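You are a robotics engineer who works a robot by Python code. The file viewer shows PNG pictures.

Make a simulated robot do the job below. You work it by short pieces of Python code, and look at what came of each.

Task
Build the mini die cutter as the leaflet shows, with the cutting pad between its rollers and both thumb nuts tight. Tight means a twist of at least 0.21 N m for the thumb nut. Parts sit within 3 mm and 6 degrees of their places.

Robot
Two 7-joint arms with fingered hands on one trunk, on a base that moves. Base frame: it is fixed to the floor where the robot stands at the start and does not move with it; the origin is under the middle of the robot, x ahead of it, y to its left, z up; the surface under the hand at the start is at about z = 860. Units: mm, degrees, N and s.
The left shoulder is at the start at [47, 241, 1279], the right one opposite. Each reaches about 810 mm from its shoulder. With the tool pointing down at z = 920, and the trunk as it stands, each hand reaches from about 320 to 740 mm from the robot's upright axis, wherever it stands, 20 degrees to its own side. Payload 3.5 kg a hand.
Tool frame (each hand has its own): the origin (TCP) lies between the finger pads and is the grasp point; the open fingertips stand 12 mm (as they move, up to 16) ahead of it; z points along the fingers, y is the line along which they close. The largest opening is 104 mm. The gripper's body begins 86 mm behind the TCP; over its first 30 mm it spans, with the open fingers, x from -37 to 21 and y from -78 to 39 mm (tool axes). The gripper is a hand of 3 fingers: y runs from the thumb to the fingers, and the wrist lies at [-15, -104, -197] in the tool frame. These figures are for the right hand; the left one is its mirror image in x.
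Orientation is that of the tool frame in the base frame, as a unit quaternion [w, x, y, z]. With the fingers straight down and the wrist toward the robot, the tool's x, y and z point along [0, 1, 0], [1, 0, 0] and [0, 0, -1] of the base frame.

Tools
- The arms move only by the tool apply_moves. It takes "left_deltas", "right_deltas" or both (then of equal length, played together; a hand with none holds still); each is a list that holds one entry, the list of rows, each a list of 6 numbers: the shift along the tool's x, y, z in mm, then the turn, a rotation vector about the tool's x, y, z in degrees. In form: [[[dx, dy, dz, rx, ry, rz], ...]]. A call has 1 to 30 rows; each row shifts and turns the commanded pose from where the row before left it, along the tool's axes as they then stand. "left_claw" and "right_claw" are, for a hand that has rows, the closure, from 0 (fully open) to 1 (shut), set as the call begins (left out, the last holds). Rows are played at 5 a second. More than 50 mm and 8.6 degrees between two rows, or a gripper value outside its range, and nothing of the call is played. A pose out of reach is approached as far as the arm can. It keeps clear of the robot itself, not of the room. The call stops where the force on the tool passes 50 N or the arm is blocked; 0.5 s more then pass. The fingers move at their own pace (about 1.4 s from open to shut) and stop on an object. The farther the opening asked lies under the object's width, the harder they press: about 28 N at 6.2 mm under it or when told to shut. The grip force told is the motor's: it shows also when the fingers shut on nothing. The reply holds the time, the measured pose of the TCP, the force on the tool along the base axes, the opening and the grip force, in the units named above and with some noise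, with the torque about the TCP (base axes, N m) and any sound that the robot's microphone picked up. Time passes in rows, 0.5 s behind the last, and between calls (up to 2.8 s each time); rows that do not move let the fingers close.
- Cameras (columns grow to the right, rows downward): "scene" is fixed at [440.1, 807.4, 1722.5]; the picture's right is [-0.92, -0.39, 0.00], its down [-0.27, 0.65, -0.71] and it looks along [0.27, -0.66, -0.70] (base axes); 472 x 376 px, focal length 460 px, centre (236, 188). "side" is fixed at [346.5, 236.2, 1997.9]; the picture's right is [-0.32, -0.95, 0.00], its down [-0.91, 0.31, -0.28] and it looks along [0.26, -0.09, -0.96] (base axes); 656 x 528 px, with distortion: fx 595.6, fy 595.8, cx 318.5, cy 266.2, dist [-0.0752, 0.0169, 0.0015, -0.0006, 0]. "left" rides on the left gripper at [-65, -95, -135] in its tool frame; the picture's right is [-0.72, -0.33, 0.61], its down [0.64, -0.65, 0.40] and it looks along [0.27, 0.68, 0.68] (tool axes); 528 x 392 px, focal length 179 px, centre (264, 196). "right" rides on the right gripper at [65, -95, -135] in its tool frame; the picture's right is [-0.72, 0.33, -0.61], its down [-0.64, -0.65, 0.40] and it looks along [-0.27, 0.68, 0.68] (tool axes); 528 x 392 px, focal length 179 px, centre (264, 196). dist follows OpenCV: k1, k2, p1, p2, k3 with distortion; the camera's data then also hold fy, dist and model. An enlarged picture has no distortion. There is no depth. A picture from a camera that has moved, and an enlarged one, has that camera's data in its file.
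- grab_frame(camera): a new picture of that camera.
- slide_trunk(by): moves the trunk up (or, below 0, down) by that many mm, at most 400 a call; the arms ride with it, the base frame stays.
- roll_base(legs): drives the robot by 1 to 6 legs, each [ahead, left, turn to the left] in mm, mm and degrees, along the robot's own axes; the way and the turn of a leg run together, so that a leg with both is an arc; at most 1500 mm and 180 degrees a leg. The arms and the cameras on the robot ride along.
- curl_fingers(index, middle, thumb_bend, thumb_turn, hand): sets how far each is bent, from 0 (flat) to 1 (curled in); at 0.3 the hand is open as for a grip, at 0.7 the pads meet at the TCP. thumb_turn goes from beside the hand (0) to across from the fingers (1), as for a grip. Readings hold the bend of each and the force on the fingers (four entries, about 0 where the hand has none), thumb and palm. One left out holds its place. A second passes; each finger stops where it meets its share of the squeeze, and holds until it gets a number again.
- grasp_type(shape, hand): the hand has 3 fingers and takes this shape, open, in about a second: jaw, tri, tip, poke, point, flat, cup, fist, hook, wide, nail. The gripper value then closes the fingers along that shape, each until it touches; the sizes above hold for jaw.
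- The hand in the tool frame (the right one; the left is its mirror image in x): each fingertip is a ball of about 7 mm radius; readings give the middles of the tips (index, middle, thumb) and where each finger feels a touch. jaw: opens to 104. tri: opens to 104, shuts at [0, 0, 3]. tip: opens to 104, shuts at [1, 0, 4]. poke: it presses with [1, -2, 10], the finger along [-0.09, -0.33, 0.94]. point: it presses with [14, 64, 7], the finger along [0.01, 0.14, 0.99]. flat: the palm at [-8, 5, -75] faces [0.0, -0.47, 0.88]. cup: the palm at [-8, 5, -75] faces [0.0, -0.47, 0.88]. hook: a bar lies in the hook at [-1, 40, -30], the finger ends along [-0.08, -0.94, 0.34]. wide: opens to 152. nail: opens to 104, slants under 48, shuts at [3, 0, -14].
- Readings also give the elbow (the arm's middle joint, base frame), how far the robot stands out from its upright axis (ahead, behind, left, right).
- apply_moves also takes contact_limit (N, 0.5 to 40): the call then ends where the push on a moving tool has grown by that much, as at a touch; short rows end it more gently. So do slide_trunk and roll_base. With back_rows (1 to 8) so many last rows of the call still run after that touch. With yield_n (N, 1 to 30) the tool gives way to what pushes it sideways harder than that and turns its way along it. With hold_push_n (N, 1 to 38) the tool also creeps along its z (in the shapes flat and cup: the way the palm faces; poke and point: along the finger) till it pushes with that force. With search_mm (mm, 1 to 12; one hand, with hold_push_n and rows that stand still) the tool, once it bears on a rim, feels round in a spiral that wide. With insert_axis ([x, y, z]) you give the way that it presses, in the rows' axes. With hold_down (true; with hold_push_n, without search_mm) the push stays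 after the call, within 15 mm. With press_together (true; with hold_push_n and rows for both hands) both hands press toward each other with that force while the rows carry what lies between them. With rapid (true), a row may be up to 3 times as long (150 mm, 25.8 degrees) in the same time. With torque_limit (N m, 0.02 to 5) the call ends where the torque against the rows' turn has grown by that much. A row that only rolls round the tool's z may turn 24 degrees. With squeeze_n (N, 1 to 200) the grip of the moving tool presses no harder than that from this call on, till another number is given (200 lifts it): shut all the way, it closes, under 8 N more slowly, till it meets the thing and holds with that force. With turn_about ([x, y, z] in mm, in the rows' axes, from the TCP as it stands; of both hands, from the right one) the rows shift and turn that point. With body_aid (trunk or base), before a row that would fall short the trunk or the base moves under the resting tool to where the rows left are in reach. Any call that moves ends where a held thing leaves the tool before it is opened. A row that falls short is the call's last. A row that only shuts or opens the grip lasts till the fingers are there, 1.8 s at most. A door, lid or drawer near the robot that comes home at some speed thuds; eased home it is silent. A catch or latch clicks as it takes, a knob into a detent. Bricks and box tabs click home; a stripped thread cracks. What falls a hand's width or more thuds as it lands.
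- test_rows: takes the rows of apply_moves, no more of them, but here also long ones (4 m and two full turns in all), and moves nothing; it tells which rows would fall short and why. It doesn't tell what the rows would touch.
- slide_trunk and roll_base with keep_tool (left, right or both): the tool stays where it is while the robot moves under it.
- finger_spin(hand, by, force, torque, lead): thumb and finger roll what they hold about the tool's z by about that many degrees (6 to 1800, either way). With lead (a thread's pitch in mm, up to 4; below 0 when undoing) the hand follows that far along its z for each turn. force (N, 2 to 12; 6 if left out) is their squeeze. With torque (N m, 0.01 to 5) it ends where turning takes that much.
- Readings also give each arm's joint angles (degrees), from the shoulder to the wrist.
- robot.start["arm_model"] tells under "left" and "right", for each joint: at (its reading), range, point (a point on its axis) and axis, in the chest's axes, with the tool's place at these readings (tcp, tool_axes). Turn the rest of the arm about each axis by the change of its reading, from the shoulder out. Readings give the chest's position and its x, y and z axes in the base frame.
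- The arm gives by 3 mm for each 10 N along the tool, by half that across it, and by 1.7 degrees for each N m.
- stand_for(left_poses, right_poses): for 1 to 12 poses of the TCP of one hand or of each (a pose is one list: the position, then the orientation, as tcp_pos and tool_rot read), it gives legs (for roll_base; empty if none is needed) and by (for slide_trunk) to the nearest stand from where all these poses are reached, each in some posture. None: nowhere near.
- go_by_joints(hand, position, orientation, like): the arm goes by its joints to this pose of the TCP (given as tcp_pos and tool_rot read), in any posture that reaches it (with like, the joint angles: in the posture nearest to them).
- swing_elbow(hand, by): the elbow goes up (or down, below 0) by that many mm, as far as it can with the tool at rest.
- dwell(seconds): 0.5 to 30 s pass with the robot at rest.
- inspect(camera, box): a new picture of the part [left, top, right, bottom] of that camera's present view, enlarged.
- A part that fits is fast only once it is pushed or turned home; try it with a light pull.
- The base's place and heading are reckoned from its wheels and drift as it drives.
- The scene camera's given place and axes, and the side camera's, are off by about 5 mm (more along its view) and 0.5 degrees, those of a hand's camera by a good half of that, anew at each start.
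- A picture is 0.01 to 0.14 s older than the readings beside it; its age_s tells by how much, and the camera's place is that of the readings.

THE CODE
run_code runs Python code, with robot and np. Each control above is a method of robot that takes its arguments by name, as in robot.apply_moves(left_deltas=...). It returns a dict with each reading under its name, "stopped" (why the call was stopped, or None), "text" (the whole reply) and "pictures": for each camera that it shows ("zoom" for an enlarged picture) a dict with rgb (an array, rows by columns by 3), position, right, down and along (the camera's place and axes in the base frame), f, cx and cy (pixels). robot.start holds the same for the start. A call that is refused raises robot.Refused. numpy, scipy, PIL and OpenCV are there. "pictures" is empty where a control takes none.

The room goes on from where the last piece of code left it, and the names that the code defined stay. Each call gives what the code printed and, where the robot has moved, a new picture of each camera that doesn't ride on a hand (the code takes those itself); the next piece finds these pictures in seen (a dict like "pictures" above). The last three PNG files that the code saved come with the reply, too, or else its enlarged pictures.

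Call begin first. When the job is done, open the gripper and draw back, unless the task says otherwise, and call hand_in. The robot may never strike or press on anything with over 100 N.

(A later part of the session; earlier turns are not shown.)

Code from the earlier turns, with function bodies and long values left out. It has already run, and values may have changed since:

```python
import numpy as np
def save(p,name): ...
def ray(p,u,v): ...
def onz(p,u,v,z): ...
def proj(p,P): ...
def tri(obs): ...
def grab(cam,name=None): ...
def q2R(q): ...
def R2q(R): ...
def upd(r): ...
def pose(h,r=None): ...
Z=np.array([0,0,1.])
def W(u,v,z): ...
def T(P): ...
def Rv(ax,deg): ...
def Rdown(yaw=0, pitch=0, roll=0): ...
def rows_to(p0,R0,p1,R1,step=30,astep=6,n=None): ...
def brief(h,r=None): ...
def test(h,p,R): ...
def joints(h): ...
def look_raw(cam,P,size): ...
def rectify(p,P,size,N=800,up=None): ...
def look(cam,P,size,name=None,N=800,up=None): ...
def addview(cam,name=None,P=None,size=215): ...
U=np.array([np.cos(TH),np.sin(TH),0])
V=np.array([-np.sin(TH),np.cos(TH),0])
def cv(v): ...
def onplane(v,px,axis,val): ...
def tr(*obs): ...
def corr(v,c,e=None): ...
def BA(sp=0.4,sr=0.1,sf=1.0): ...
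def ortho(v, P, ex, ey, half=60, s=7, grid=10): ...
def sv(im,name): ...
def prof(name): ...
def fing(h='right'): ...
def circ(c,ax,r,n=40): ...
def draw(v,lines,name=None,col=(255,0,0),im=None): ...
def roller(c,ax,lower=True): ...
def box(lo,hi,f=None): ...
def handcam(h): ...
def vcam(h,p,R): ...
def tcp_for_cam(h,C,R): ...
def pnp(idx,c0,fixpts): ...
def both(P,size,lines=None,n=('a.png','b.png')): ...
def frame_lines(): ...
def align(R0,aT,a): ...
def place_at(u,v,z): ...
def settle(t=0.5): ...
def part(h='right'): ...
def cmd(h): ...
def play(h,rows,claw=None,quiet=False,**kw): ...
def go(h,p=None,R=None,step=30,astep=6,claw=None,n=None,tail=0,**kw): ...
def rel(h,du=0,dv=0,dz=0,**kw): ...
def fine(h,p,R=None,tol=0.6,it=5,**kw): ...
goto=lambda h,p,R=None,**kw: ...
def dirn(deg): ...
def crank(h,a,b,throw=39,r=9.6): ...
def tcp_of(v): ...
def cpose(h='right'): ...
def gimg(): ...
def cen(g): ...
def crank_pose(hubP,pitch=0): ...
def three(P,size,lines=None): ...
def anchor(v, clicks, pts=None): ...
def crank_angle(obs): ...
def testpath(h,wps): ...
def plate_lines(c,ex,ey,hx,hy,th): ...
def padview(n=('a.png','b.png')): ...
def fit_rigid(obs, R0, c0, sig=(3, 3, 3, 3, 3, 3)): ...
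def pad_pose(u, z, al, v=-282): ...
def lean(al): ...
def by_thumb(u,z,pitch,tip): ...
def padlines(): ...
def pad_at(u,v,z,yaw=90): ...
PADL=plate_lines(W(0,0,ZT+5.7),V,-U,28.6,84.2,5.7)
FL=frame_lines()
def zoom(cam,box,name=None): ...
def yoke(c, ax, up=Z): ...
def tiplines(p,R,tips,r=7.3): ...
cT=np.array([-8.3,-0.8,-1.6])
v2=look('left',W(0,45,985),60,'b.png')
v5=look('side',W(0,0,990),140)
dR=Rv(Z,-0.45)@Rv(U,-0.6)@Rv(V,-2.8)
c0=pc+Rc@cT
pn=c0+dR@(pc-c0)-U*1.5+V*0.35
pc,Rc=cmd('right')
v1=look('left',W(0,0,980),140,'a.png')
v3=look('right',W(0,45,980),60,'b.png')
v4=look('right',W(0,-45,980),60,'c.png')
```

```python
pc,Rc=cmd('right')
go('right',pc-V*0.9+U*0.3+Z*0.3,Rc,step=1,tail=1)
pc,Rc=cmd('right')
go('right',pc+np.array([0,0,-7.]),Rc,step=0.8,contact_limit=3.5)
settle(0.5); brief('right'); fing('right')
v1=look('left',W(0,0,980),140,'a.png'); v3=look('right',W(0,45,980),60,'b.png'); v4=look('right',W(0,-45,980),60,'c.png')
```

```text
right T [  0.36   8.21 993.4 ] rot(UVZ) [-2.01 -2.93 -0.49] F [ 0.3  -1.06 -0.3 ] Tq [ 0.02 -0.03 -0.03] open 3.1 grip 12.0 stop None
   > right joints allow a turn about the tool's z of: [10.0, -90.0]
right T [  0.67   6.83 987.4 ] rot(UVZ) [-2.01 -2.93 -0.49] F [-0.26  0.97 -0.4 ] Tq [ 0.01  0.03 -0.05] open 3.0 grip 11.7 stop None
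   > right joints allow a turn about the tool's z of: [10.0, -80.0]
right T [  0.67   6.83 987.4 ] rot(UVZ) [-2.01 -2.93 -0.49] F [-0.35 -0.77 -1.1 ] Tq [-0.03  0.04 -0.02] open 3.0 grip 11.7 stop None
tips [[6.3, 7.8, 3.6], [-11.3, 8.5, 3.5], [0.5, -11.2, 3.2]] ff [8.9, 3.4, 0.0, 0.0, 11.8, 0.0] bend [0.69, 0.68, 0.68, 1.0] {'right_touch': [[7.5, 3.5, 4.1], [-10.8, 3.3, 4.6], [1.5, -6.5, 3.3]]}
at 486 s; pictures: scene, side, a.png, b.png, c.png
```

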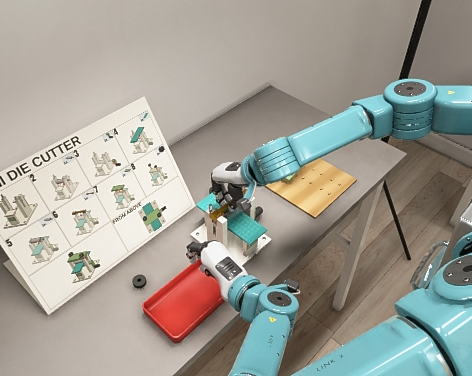

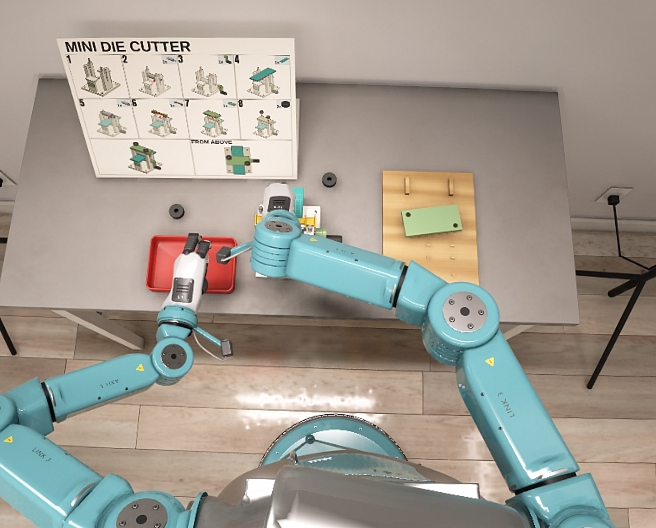

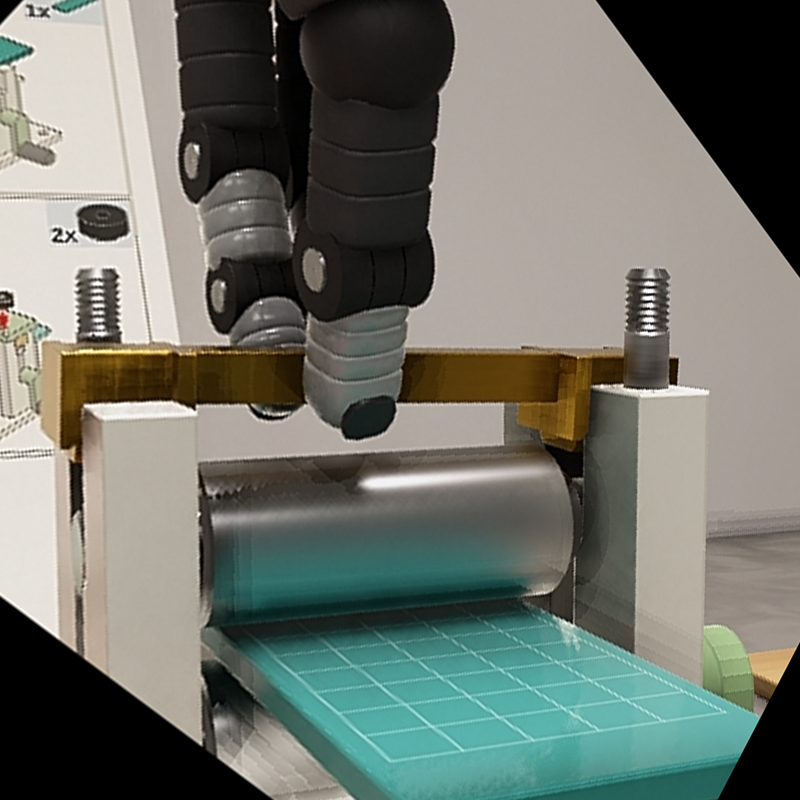

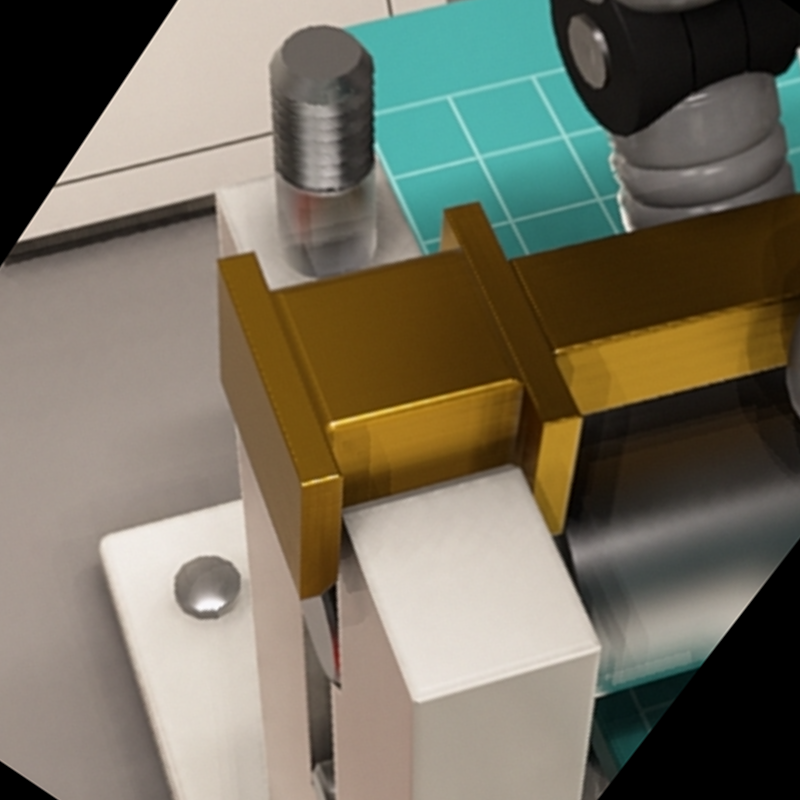

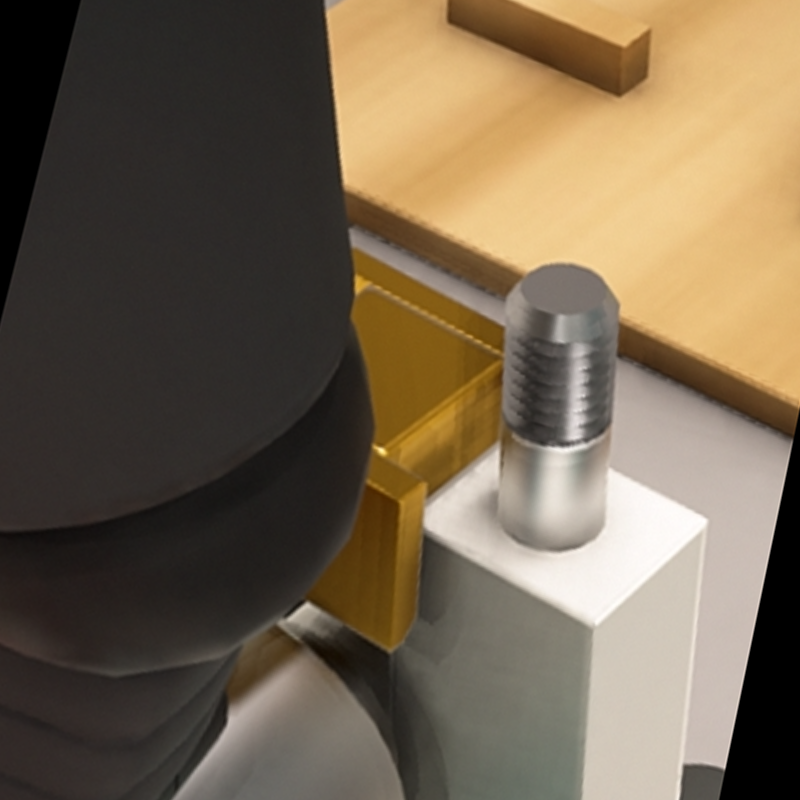

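```python
pc,Rc=cmd('right')
go('right',pc+np.array([0,0,-4.]),Rv(U,-1.0)@Rc,step=0.8,astep=0.3,contact_limit=3.5)
pc,Rc=cmd('right')
go('right',pc+np.array([0,0,-6.]),Rc,step=0.6,contact_limit=3)
settle(0.5); brief('right'); fing('right')
v1=look('left',W(0,0,975),140,'a.png'); v3=look('right',W(0,45,975),60,'b.png'); v4=look('right',W(0,-45,975),60,'c.png')
```

```text
right T [ -0.27   8.18 982.4 ] rot(UVZ) [-2.68 -2.89 -0.49] F [ 0.54 -0.01 -1.2 ] Tq [-0.01 -0.01 -0.01] open 3.0 grip 11.9 stop None
   > right joints allow a turn about the tool's z of: [10.0, -80.0]
right T [  0.13   6.3  978.2 ] rot(UVZ) [-2.68 -2.89 -0.49] F [ 0.13 -0.06 -0.3 ] Tq [ 0.01 -0.04 -0.04] open 3.0 grip 11.8 stop stopped in row 10 (right hand): the force on the tool changed by as much as was asked; the commanded pose now lies on the row's line, as far along as the tool got
   > right joints allow a turn about the tool's z of: [10.0, -80.0]
   > stopped in row 10 (right hand): the force on the tool changed by as much as was asked; the commanded pose now lies on the row's line, as far along as the tool got
right T [  0.13   6.3  978.2 ] rot(UVZ) [-2.68 -2.89 -0.49] F [0.81 0.95 0.6 ] Tq [-0.02  0.    0.02] open 3.0 grip 11.7 stop None
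tips [[6.3, 7.8, 3.6], [-11.3, 8.5, 3.5], [0.5, -11.2, 3.2]] ff [9.0, 3.7, 0.1, 0.2, 12.2, 0.0] bend [0.69, 0.68, 0.68, 1.0] {'right_touch': [[6.9, 3.7, 4.1], [-11.1, 4.2, 4.6], [0.7, -6.0, 3.0]]}
at 491 s; pictures: scene, side, a.png, b.png, c.png
```

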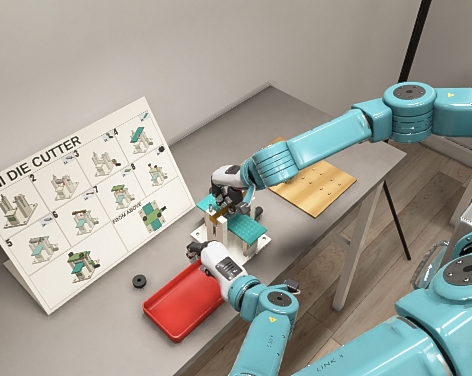

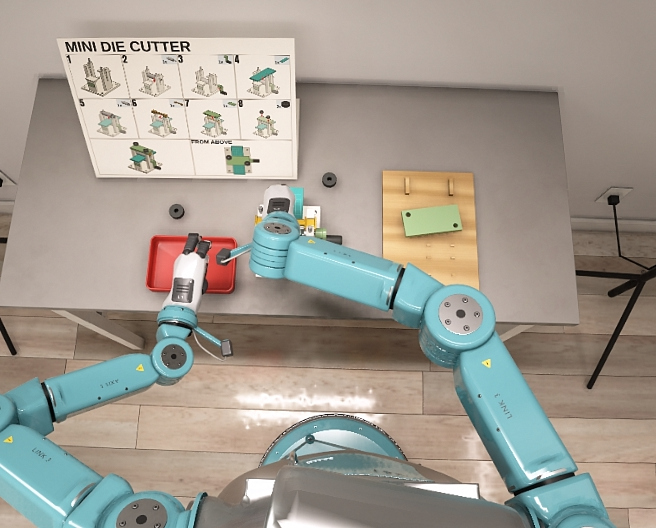

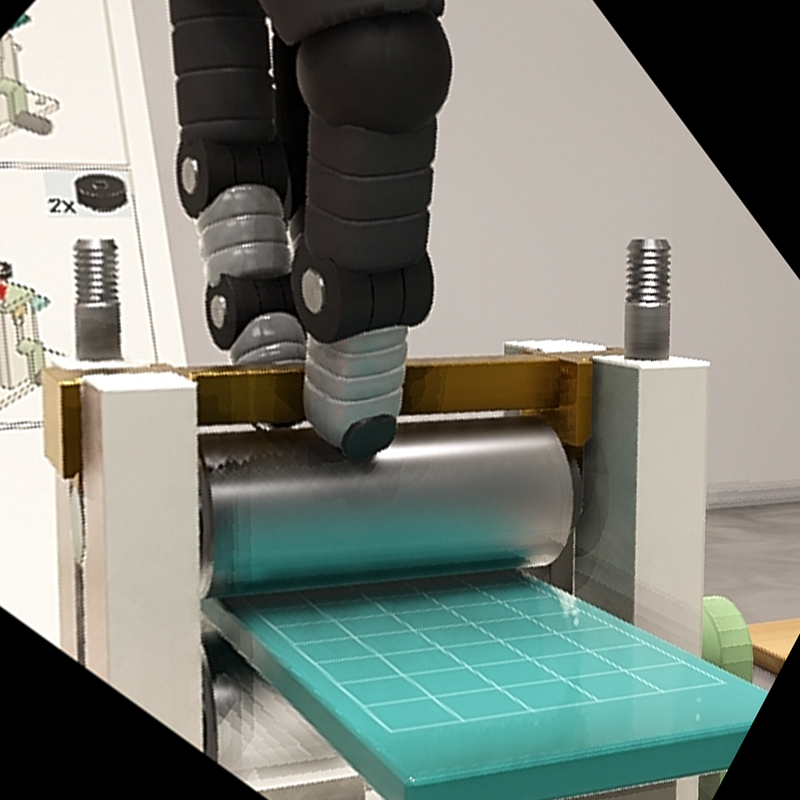

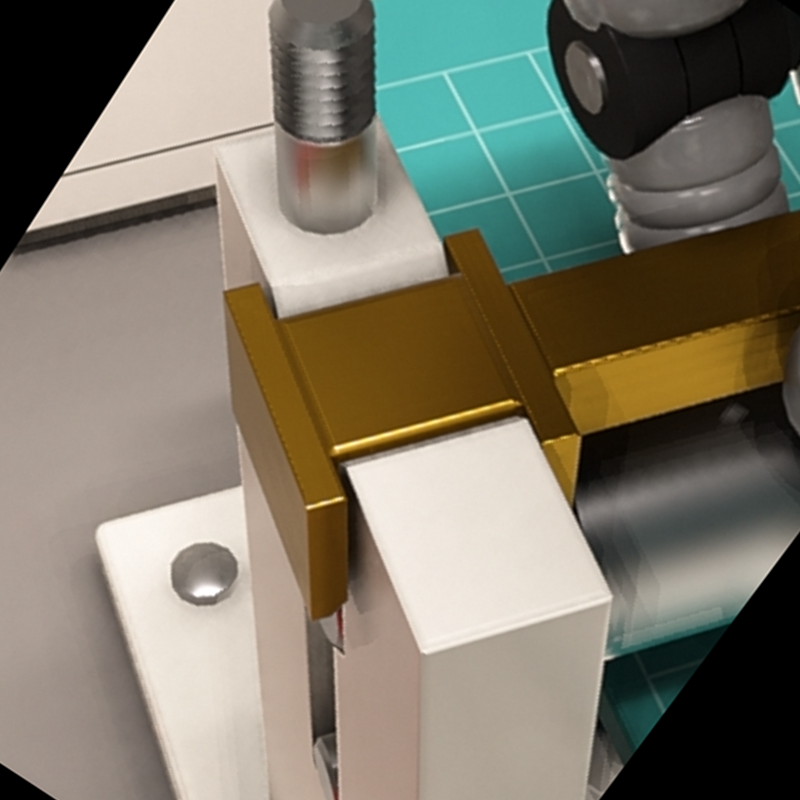

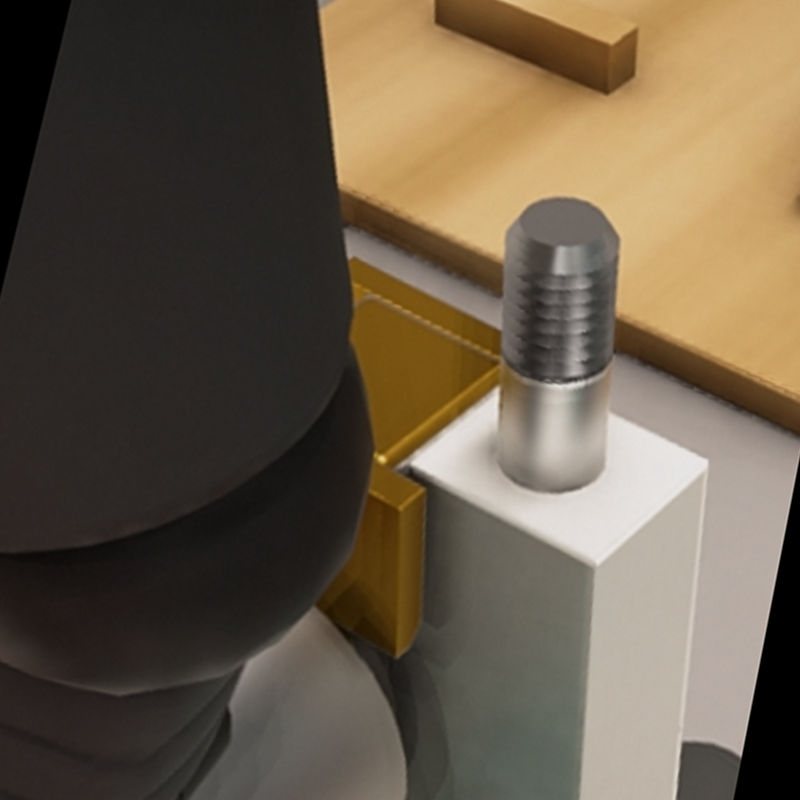

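```python
play('right',[[0]*6]*5,0.78,squeeze_n=200); fing('right')
pc,Rc=cmd('right')
go('right',pc+np.array([0,0,25.]),Rc,step=5,contact_limit=4)
go('right',W(0,0,1040),Rdown(),step=15)
settle(0.5)
v1=look('left',W(0,0,965),150,'a.png'); v3=look('right',W(0,0,965),150,'b.png')
go('right',W(10,-200,1030),Rdown(30),step=30)
settle(0.5)
vs=look('side',W(0,0,950),200); draw(vs,FL+PADL,'c.png')
```

```text
right T [  0.03   6.26 978.1 ] rot(UVZ) [-2.68 -2.89 -0.33] F [ 0.52 -0.23 -0.2 ] Tq [ 0.01  0.   -0.01] open 22.0 grip 0.1 stop None
   > right joints allow a turn about the tool's z of: [10.0, -80.0]
tips [[6.5, 18.4, 4.7], [-10.8, 19.4, 4.3], [0.4, -19.8, 3.0]] ff [0.0, 0.0, 0.1, 0.1, 0.0, 0.1] bend [0.61, 0.61, 0.62, 1.0] {}
right T [   0.26    7.63 1003.6 ] rot(UVZ) [-2.68 -2.89 -0.49] F [ 0.63  0.03 -0.8 ] Tq [-0.01 -0.01 -0.03] open 22.0 grip 0.2 stop None
   > right joints allow a turn about the tool's z of: [10.0, -90.0]
right T [   0.08    1.68 1039.9 ] rot(UVZ) [-0.13 -0.19  0.01] F [-1.15  1.06 -0.2 ] Tq [0.02 0.01 0.  ] open 22.0 grip 0.1 stop None
   > right joints allow a turn about the tool's z of: [20.0, -90.0]
right T [   9.03 -198.46 1034.1 ] rot(UVZ) [ 0.1  -0.07 30.03] F [ 0.03 -0.63 -0.7 ] Tq [-0.02 -0.02 -0.01] open 22.0 grip 0.1 stop None
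   > right joints allow a turn about the tool's z of: [120.0, -80.0]
at 498 s; pictures: scene, side, a.png, b.png, c.png
```

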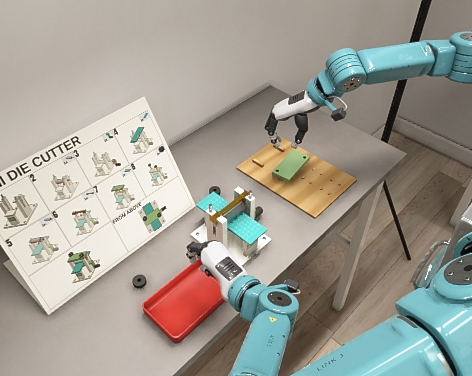

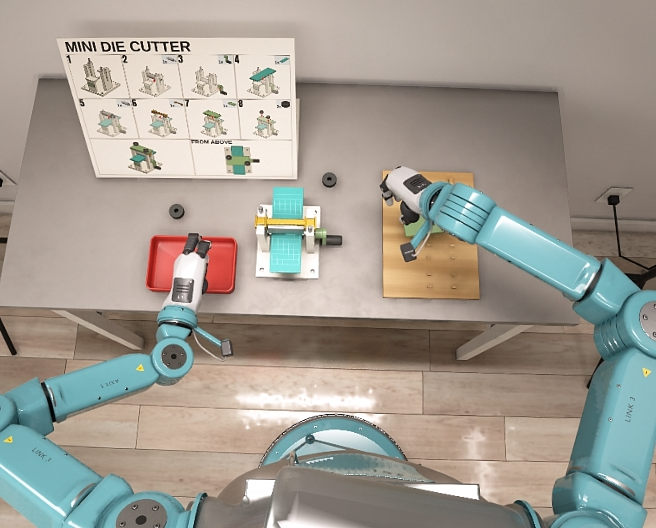

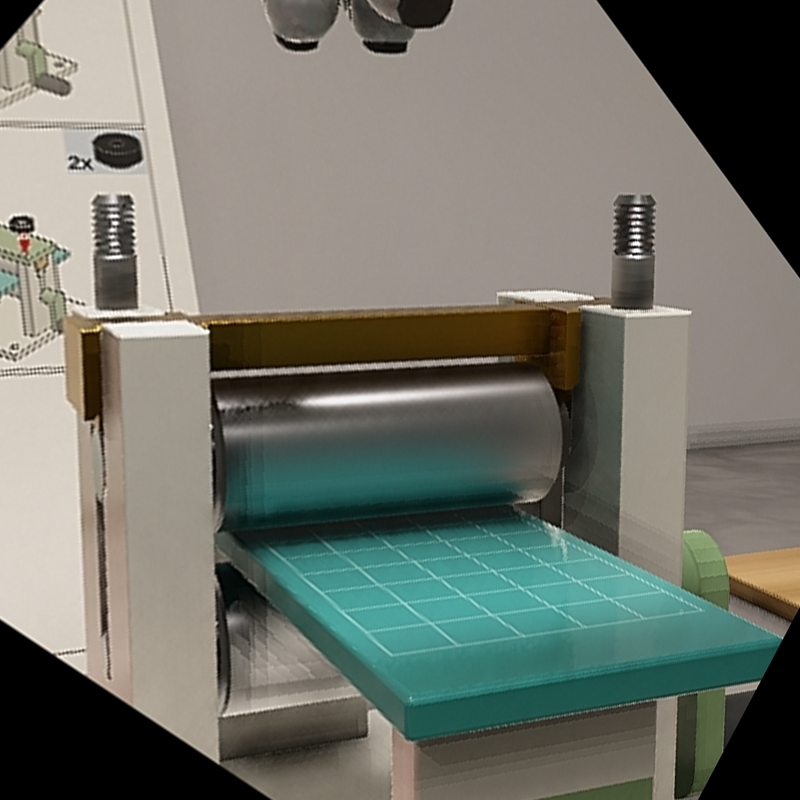

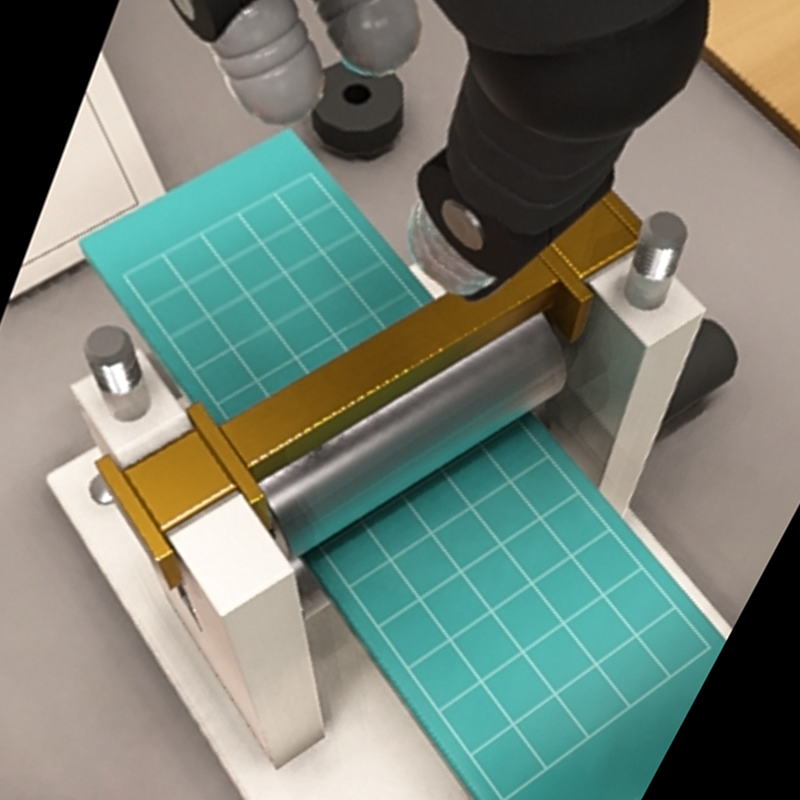

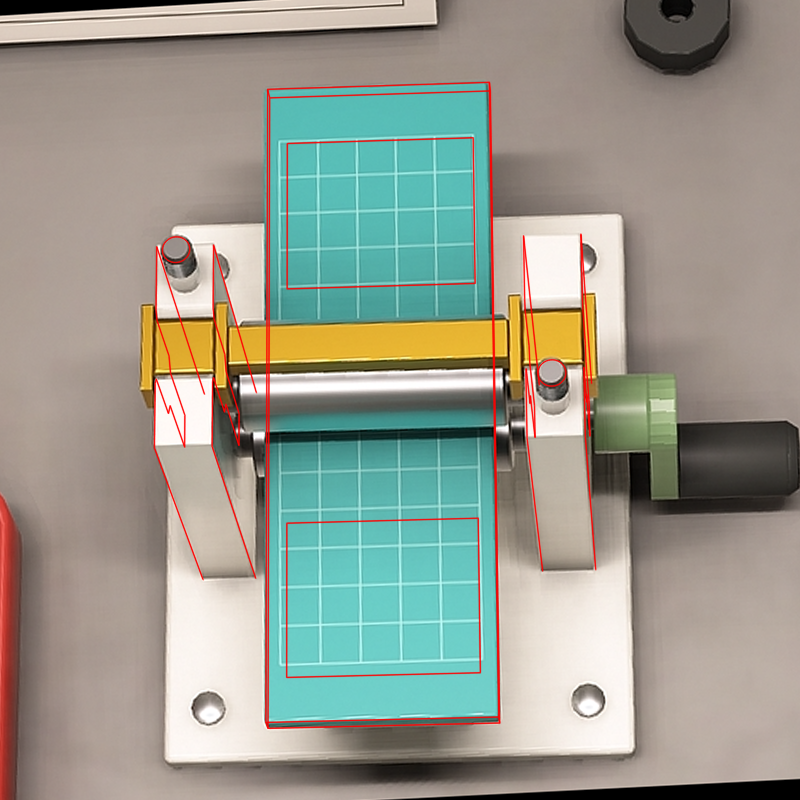

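```python
go('right',W(0,-190,1000),Rdown(30),step=30); settle(0.5)
Pc=W(45.5,-282.5,886); ang=np.radians(9); ex=U*np.cos(ang)+V*np.sin(ang); ey=np.cross(Z,ex)
def topplate(c,ex,ey):
    ez=np.cross(ex,ey); L=[]; hx,hy,th=26.6,56.6,10
    P=lambda a,b,z:c+ex*a+ey*b+ez*z
    for z in (0,-th): L.append(np.array([P(-hx,-hy,z),P(hx,-hy,z),P(hx,hy,z),P(-hx,hy,z),P(-hx,-hy,z)]))
    for a in (-hx,hx):
        for b in (-hy,hy): L.append(np.array([P(a,b,0),P(a,b,-th)]))
    for g in (1,-1): L.append(circ(P(g*17,g*44.8,0),ez,4.8))
    return L
v1=look('right',Pc,150); draw(v1,topplate(Pc,ex,ey),'a.png')
v2=look('side',Pc,150); draw(v2,topplate(Pc,ex,ey),'b.png')
v3=look('scene',Pc,150); draw(v3,topplate(Pc,ex,ey),'c.png')
```

```text
right T [   0.14 -188.68 1000.  ] rot(UVZ) [ 0.16  0.03 29.96] F [ 0.41 -1.34  0.1 ] Tq [-0.02 -0.02  0.  ] open 22.0 grip 0.2 stop None
   > right joints allow a turn about the tool's z of: [120.0, -90.0]
at 499 s; pictures: scene, side, a.png, b.png, c.png
```

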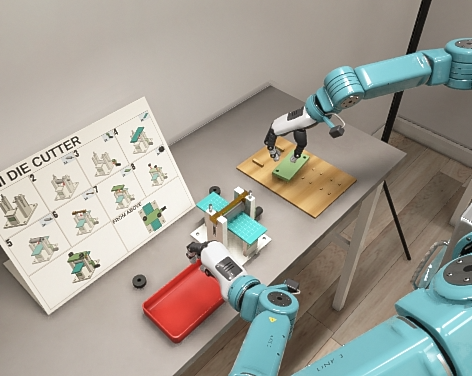

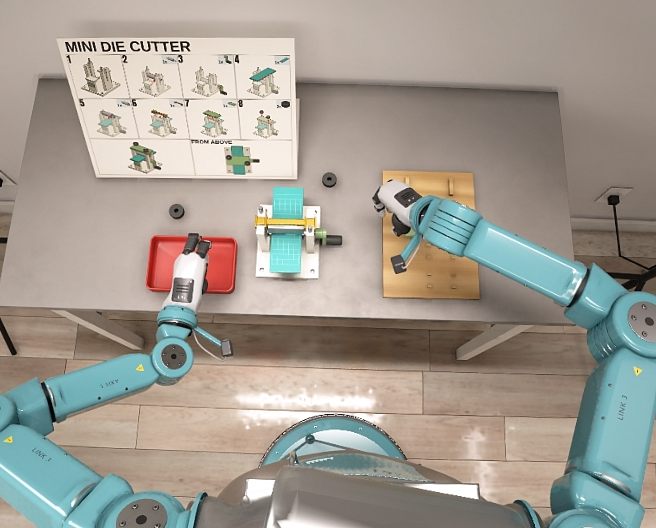

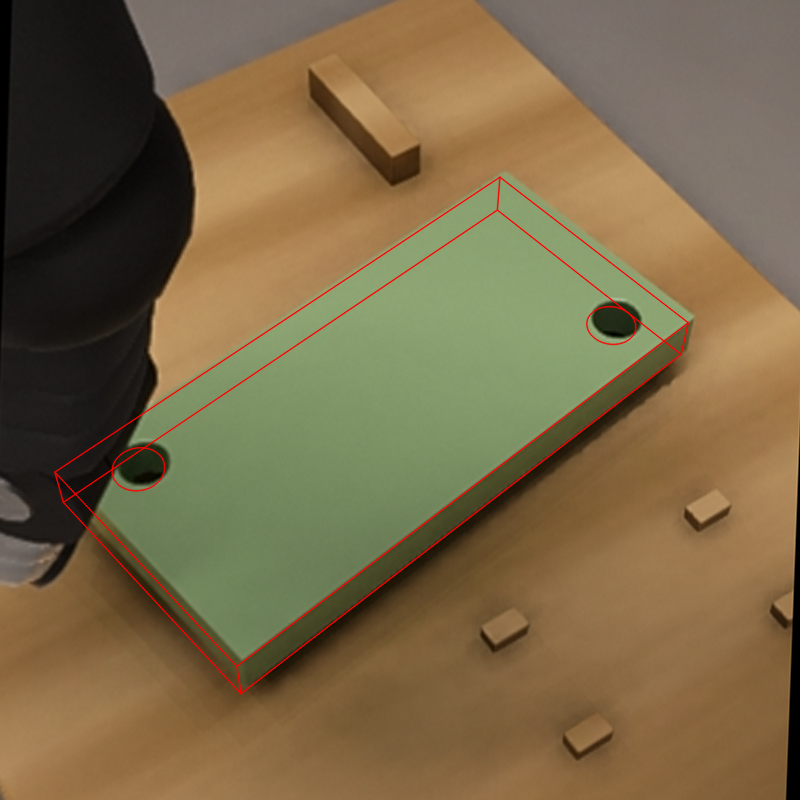

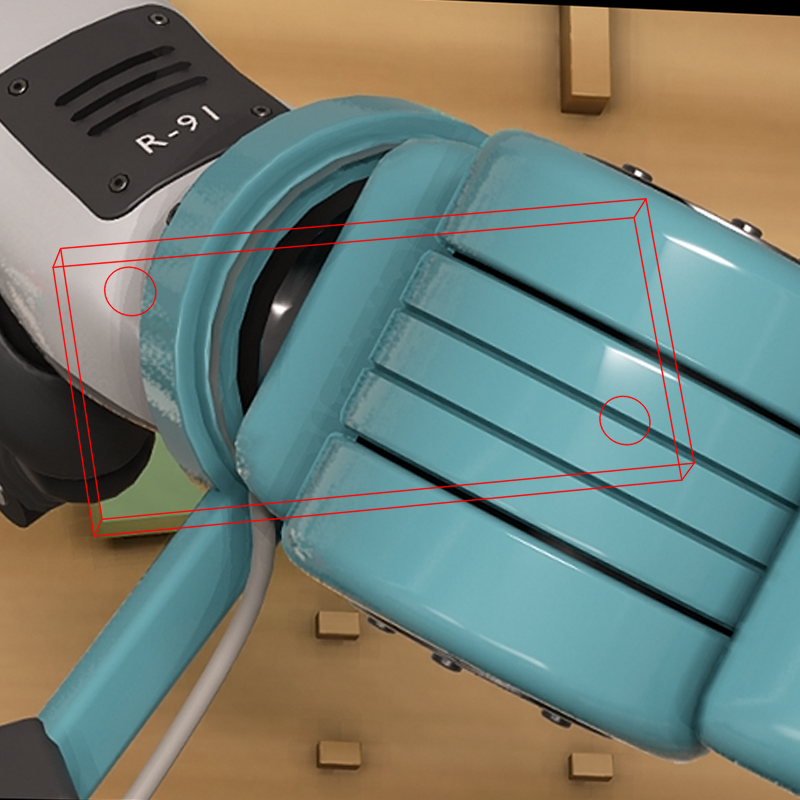

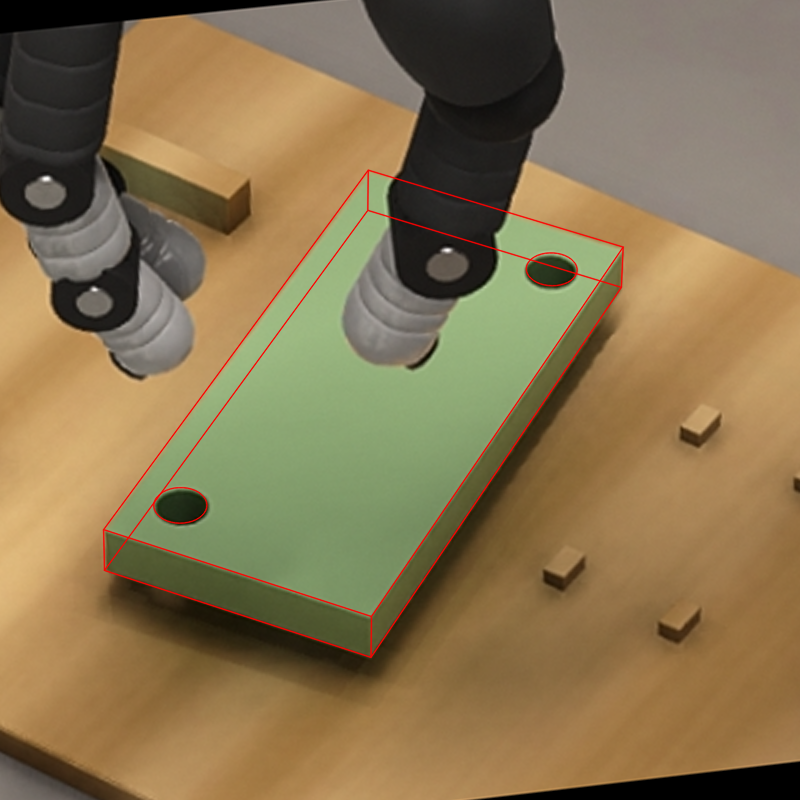

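```python
Rg=Rdown(9); Pg=Pc+ey*1.5
testpath('right',[(Pg+Z*60,Rg),(Pg,Rg)])
go('right',Pg+Z*60,Rg,step=25,claw=0.31)
go('right',Pg+Z*15,Rg,step=8,contact_limit=3)
go('right',Pg+Z*0.3,Rg,step=2.5,contact_limit=3)
settle(0.5); brief('right'); fing('right')
v1=look('right',Pc,130,'a.png'); v3=look('scene',Pc,130,'b.png')
```

```text
2 every row is in reach
right T [  48.09 -284.26  945.1 ] rot(UVZ) [-0.12  0.22  8.86] F [-0.01  0.32  0.6 ] Tq [ 0.02  0.03 -0.01] open 73.3 grip 0.0 stop None
   > right joints allow a turn about the tool's z of: [90.0, -80.0]
right T [  44.76 -279.22  901.5 ] rot(UVZ) [-0.22  0.29  8.93] F [-0.39  0.17  0.2 ] Tq [-0.    0.03  0.01] open 73.3 grip 0.0 stop None
   > right joints allow a turn about the tool's z of: [90.0, -30.0]
right T [  43.48 -281.74  887.3 ] rot(UVZ) [-0.22  0.29  8.77] F [-1.18  0.3   0.2 ] Tq [ 0.01 -0.03  0.02] open 73.3 grip 0.2 stop None
   > right joints allow a turn about the tool's z of: [90.0, -20.0]
right T [  43.41 -281.55  887.4 ] rot(UVZ) [-0.22  0.29  8.77] F [ 0.27 -0.43  0.4 ] Tq [-0.01 -0.01 -0.03] open 73.3 grip 0.1 stop None
tips [[5.8, 42.8, 4.7], [-10.6, 43.7, 3.9], [0.5, -44.3, 3.5]] ff [0.1, 0.0, 0.0, 0.1, 0.0, 0.0] bend [0.42, 0.42, 0.42, 0.99] {}
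at 505 s; pictures: scene, side, a.png, b.png
```

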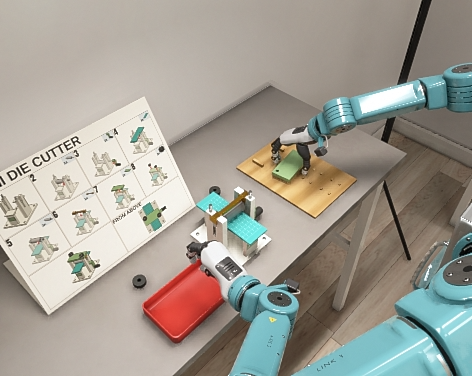

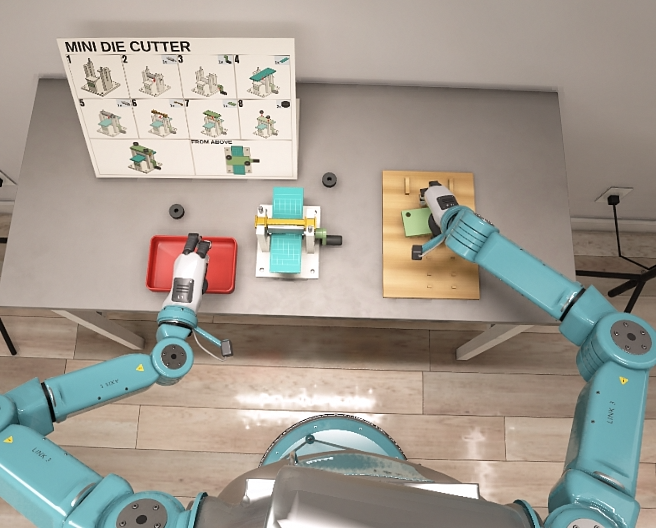

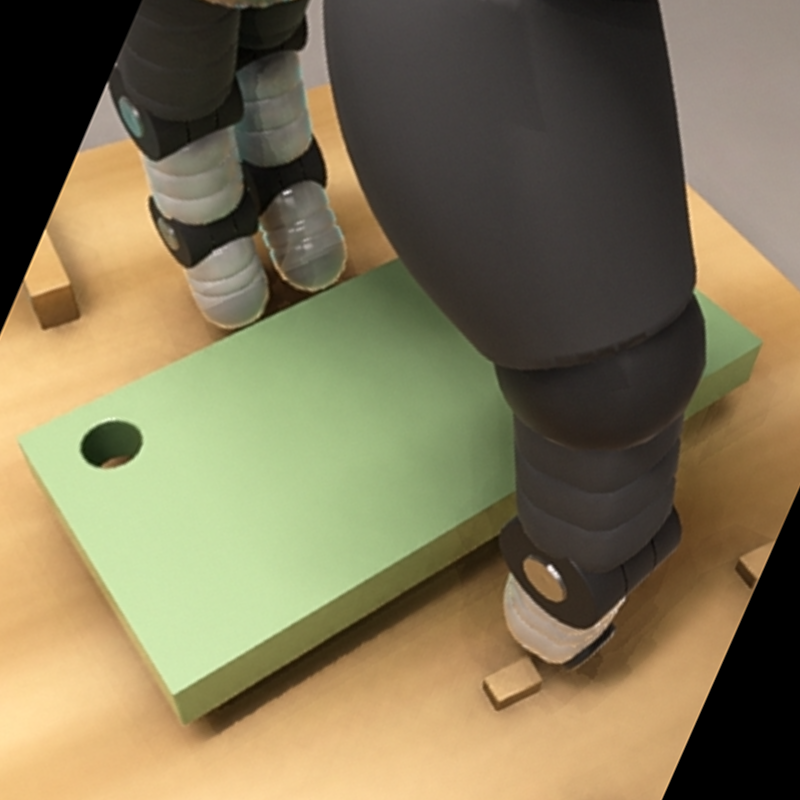

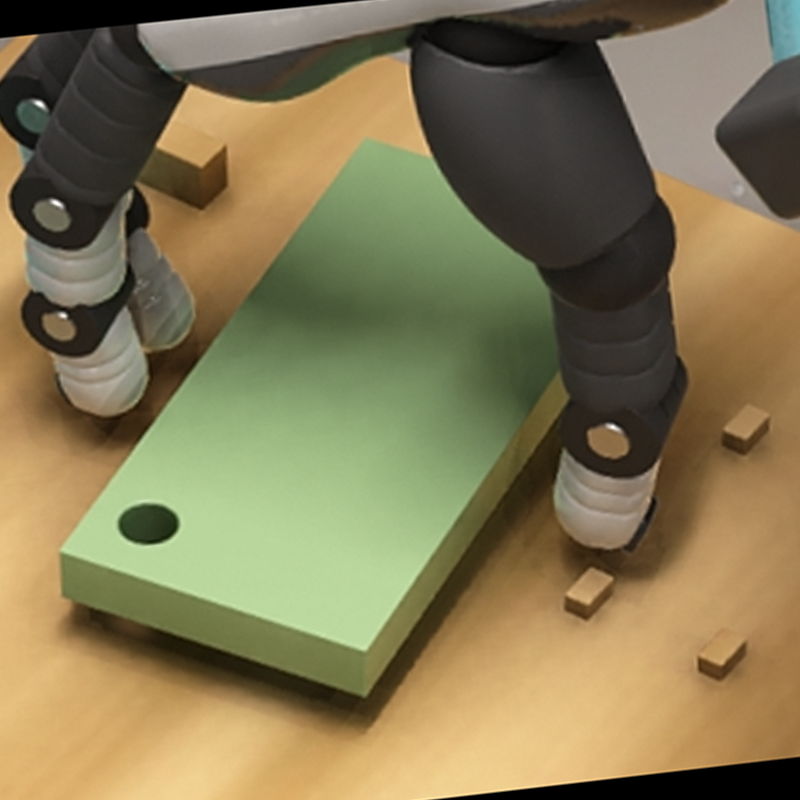

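```python
def inplate(x): 
    d=W(*x[0])-Pc; return np.round([d@ex,d@ey,d[2]],2),x[1]
print('index',inplate(tr((v1,(229,290)),(v3,(103,373)))))
print('thumb',inplate(tr((v1,(556,612)),(v3,(603,503)))))
print('fl',inplate(tr((v1,(19,441)),(v3,(61,550)))))
print('nl',inplate(tr((v1,(175,696)),(v3,(366,650)))))
print('nl bottom',inplate(tr((v1,(186,724)),(v3,(365,696)))))
print('hole',inplate(tr((v1,(111,444)),(v3,(148,523)))))
```

```text
index (array([43.16,  7.88, -7.22]), [0.71, 0.71])
thumb (array([-42.72,   0.45,  -9.5 ]), [0.59, 0.59])
fl (array([26.99, 54.88, -1.5 ]), [0.23, 0.23])
nl (array([-25.83,  54.76,  -2.19]), [0.18, 0.18])
nl bottom (array([-25.57,  54.5 , -12.21]), [0.09, 0.09])
hole (array([17.74, 43.11, -1.58]), [0.45, 0.45])
at 505 s; pictures: none, as the robot has not moved
```

```python
play('right',[[0]*6]*10,1.0,squeeze_n=5); fing('right')
play('right',[[0]*6]*4,1.0,squeeze_n=12); fing('right')
pc,Rc=cmd('right')
go('right',pc+np.array([0,0,20.]),Rc,step=4,contact_limit=6); settle(0.5); brief('right'); fing('right')
v1=look('right',Pc+Z*20,140,'a.png'); v3=look('scene',Pc+Z*20,140,'b.png')
```

```text
right T [  43.54 -281.61  887.3 ] rot(UVZ) [-0.22  0.29  8.77] F [-0.33  0.3  -0.3 ] Tq [-0.    0.01 -0.01] open 48.4 grip 5.4 stop None
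   > right joints allow a turn about the tool's z of: [90.0, -20.0]
tips [[5.8, 27.6, 4.1], [-10.4, 28.9, 4.3], [0.0, -36.5, 2.4]] ff [3.1, 1.7, 0.0, 0.0, 4.8, 0.1] bend [0.53, 0.53, 0.51, 1.0] {'right_touch': [[6.5, 22.6, 4.1], [-11.4, 23.3, 4.1], [-0.1, -31.4, 2.9]]}
right T [  43.54 -281.61  887.1 ] rot(UVZ) [-0.22  0.29  8.77] F [ 0.62 -0.51  0.8 ] Tq [ 0.02 -0.03  0.  ] open 47.2 grip 12.0 stop None
   > right joints allow a turn about the tool's z of: [90.0, -20.0]
tips [[5.8, 27.6, 4.1], [-10.9, 28.2, 4.1], [0.0, -36.5, 2.4]] ff [7.2, 4.5, 0.0, 0.0, 11.8, 0.0] bend [0.54, 0.54, 0.5, 1.0] {'right_touch': [[5.9, 22.6, 4.6], [-11.6, 23.5, 4.1], [0.1, -30.8, 2.5]]}
right T [  45.76 -282.37  906.9 ] rot(UVZ) [-0.22  0.29  8.77] F [ 0.24 -0.34 -0.8 ] Tq [-0.   -0.02 -0.02] open 47.2 grip 12.3 stop None
   > right joints allow a turn about the tool's z of: [90.0, -30.0]
right T [  45.78 -282.15  906.9 ] rot(UVZ) [-0.22  0.29  8.77] F [ 0.08  0.35 -0.6 ] Tq [ 0.01 -0.04  0.  ] open 47.2 grip 11.8 stop None
tips [[5.8, 27.6, 4.1], [-10.9, 28.2, 4.1], [0.0, -36.5, 2.4]] ff [7.5, 4.6, 0.0, 0.0, 11.9, 0.1] bend [0.54, 0.54, 0.5, 1.0] {'right_touch': [[5.7, 23.1, 4.6], [-11.1, 23.3, 4.0], [-0.1, -31.0, 2.8]]}
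at 511 s; pictures: scene, side, a.png, b.png
```

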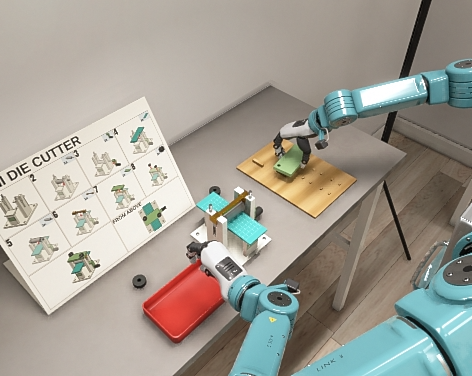

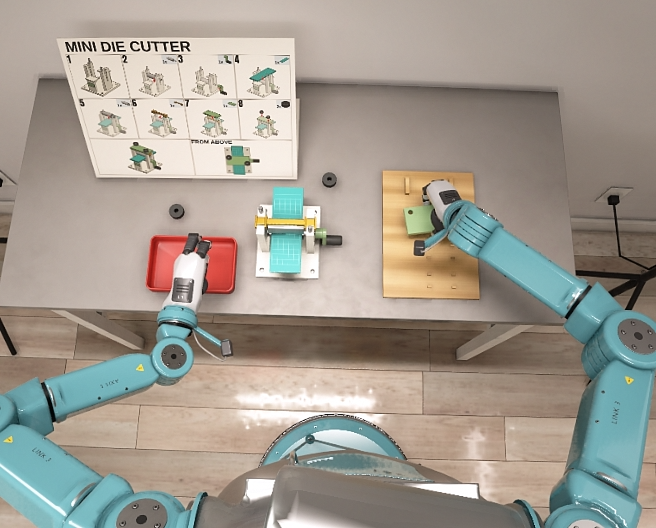

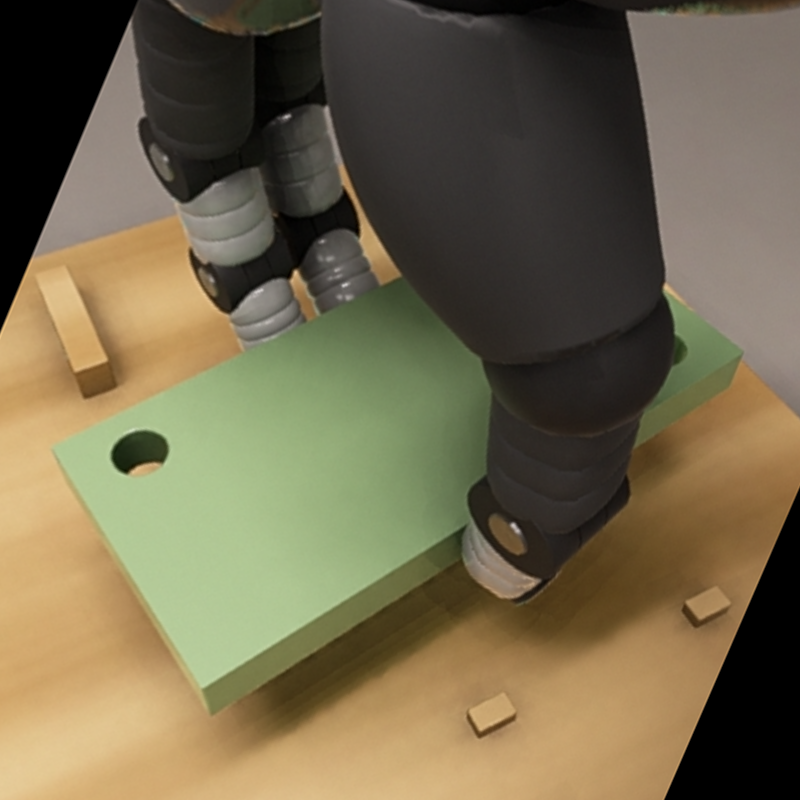

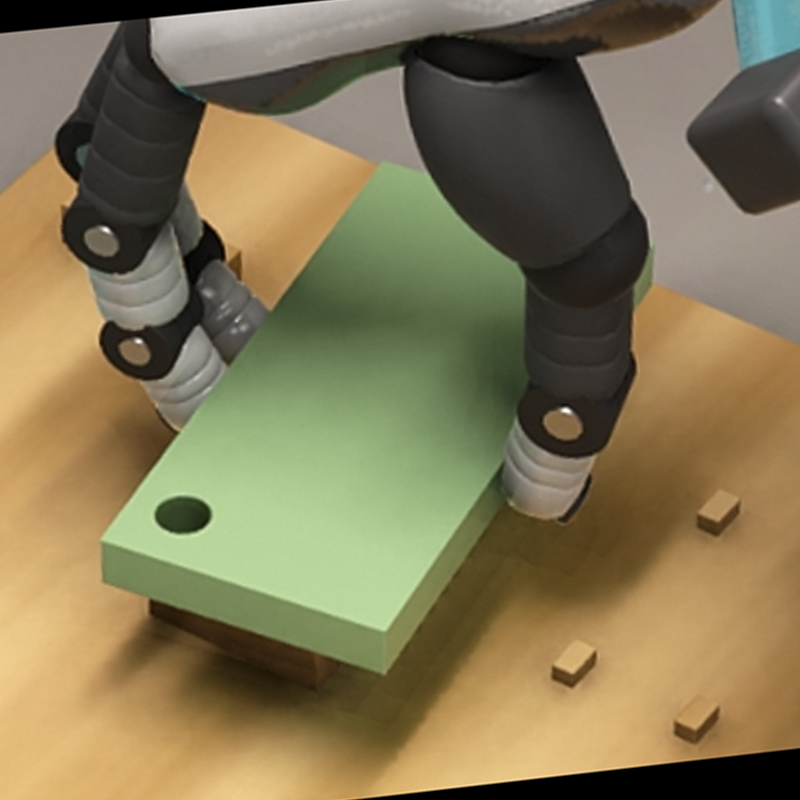

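```python
go('right',W(45,-281,1035),Rdown(9),step=20)
go('right',W(4,2.3,1035),Rdown(0),step=20)
go('right',W(4,2.3,1018),Rdown(0),step=5,contact_limit=3)
settle(0.6); brief('right'); fing('right')
p,R=pose('right'); cT=np.array([-2.3,-4,-1.5]); c=p+R@cT; print(T(c))
vl,vr,vs=three(W(0,0,1005),150,FL+topplate(c,R[:,1],R[:,0]))
```

```text
right T [  47.23 -280.63 1032.7 ] rot(UVZ) [0.   0.   9.18] F [ 1.25  0.37 -0.2 ] Tq [-0.02 -0.02 -0.01] open 46.7 grip 11.8 stop None
   > right joints allow a turn about the tool's z of: [100.0, -90.0]
right T [   3.96    1.88 1034.9 ] rot(UVZ) [-0.06 -0.09  0.59] F [-0.82 -0.1  -1.  ] Tq [ 0.02 -0.   -0.03] open 46.7 grip 11.9 stop None
   > right joints allow a turn about the tool's z of: [20.0, -80.0]
right T [   3.25    1.5  1017.6 ] rot(UVZ) [ 0.03 -0.16 -0.08] F [ 0.32  0.01 -1.4 ] Tq [ 0.02 -0.    0.02] open 46.7 grip 11.9 stop None
   > right joints allow a turn about the tool's z of: [20.0, -80.0]
right T [   3.12    1.56 1017.8 ] rot(UVZ) [ 0.03 -0.16 -0.08] F [-0.33  0.3  -0.6 ] Tq [-0.02  0.    0.01] open 46.7 grip 11.9 stop None
tips [[5.8, 27.6, 4.1], [-11.2, 28.3, 3.8], [-0.2, -36.3, 3.0]] ff [7.3, 4.6, 0.0, 0.0, 11.8, 0.0] bend [0.54, 0.54, 0.5, 1.0] {'right_touch': [[6.1, 22.7, 4.4], [-11.7, 22.5, 3.7], [-0.7, -30.0, 2.9]]}
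[  -0.89   -0.74 1019.29]
at 518 s; pictures: scene, side, a.png, b.png, c.png
```

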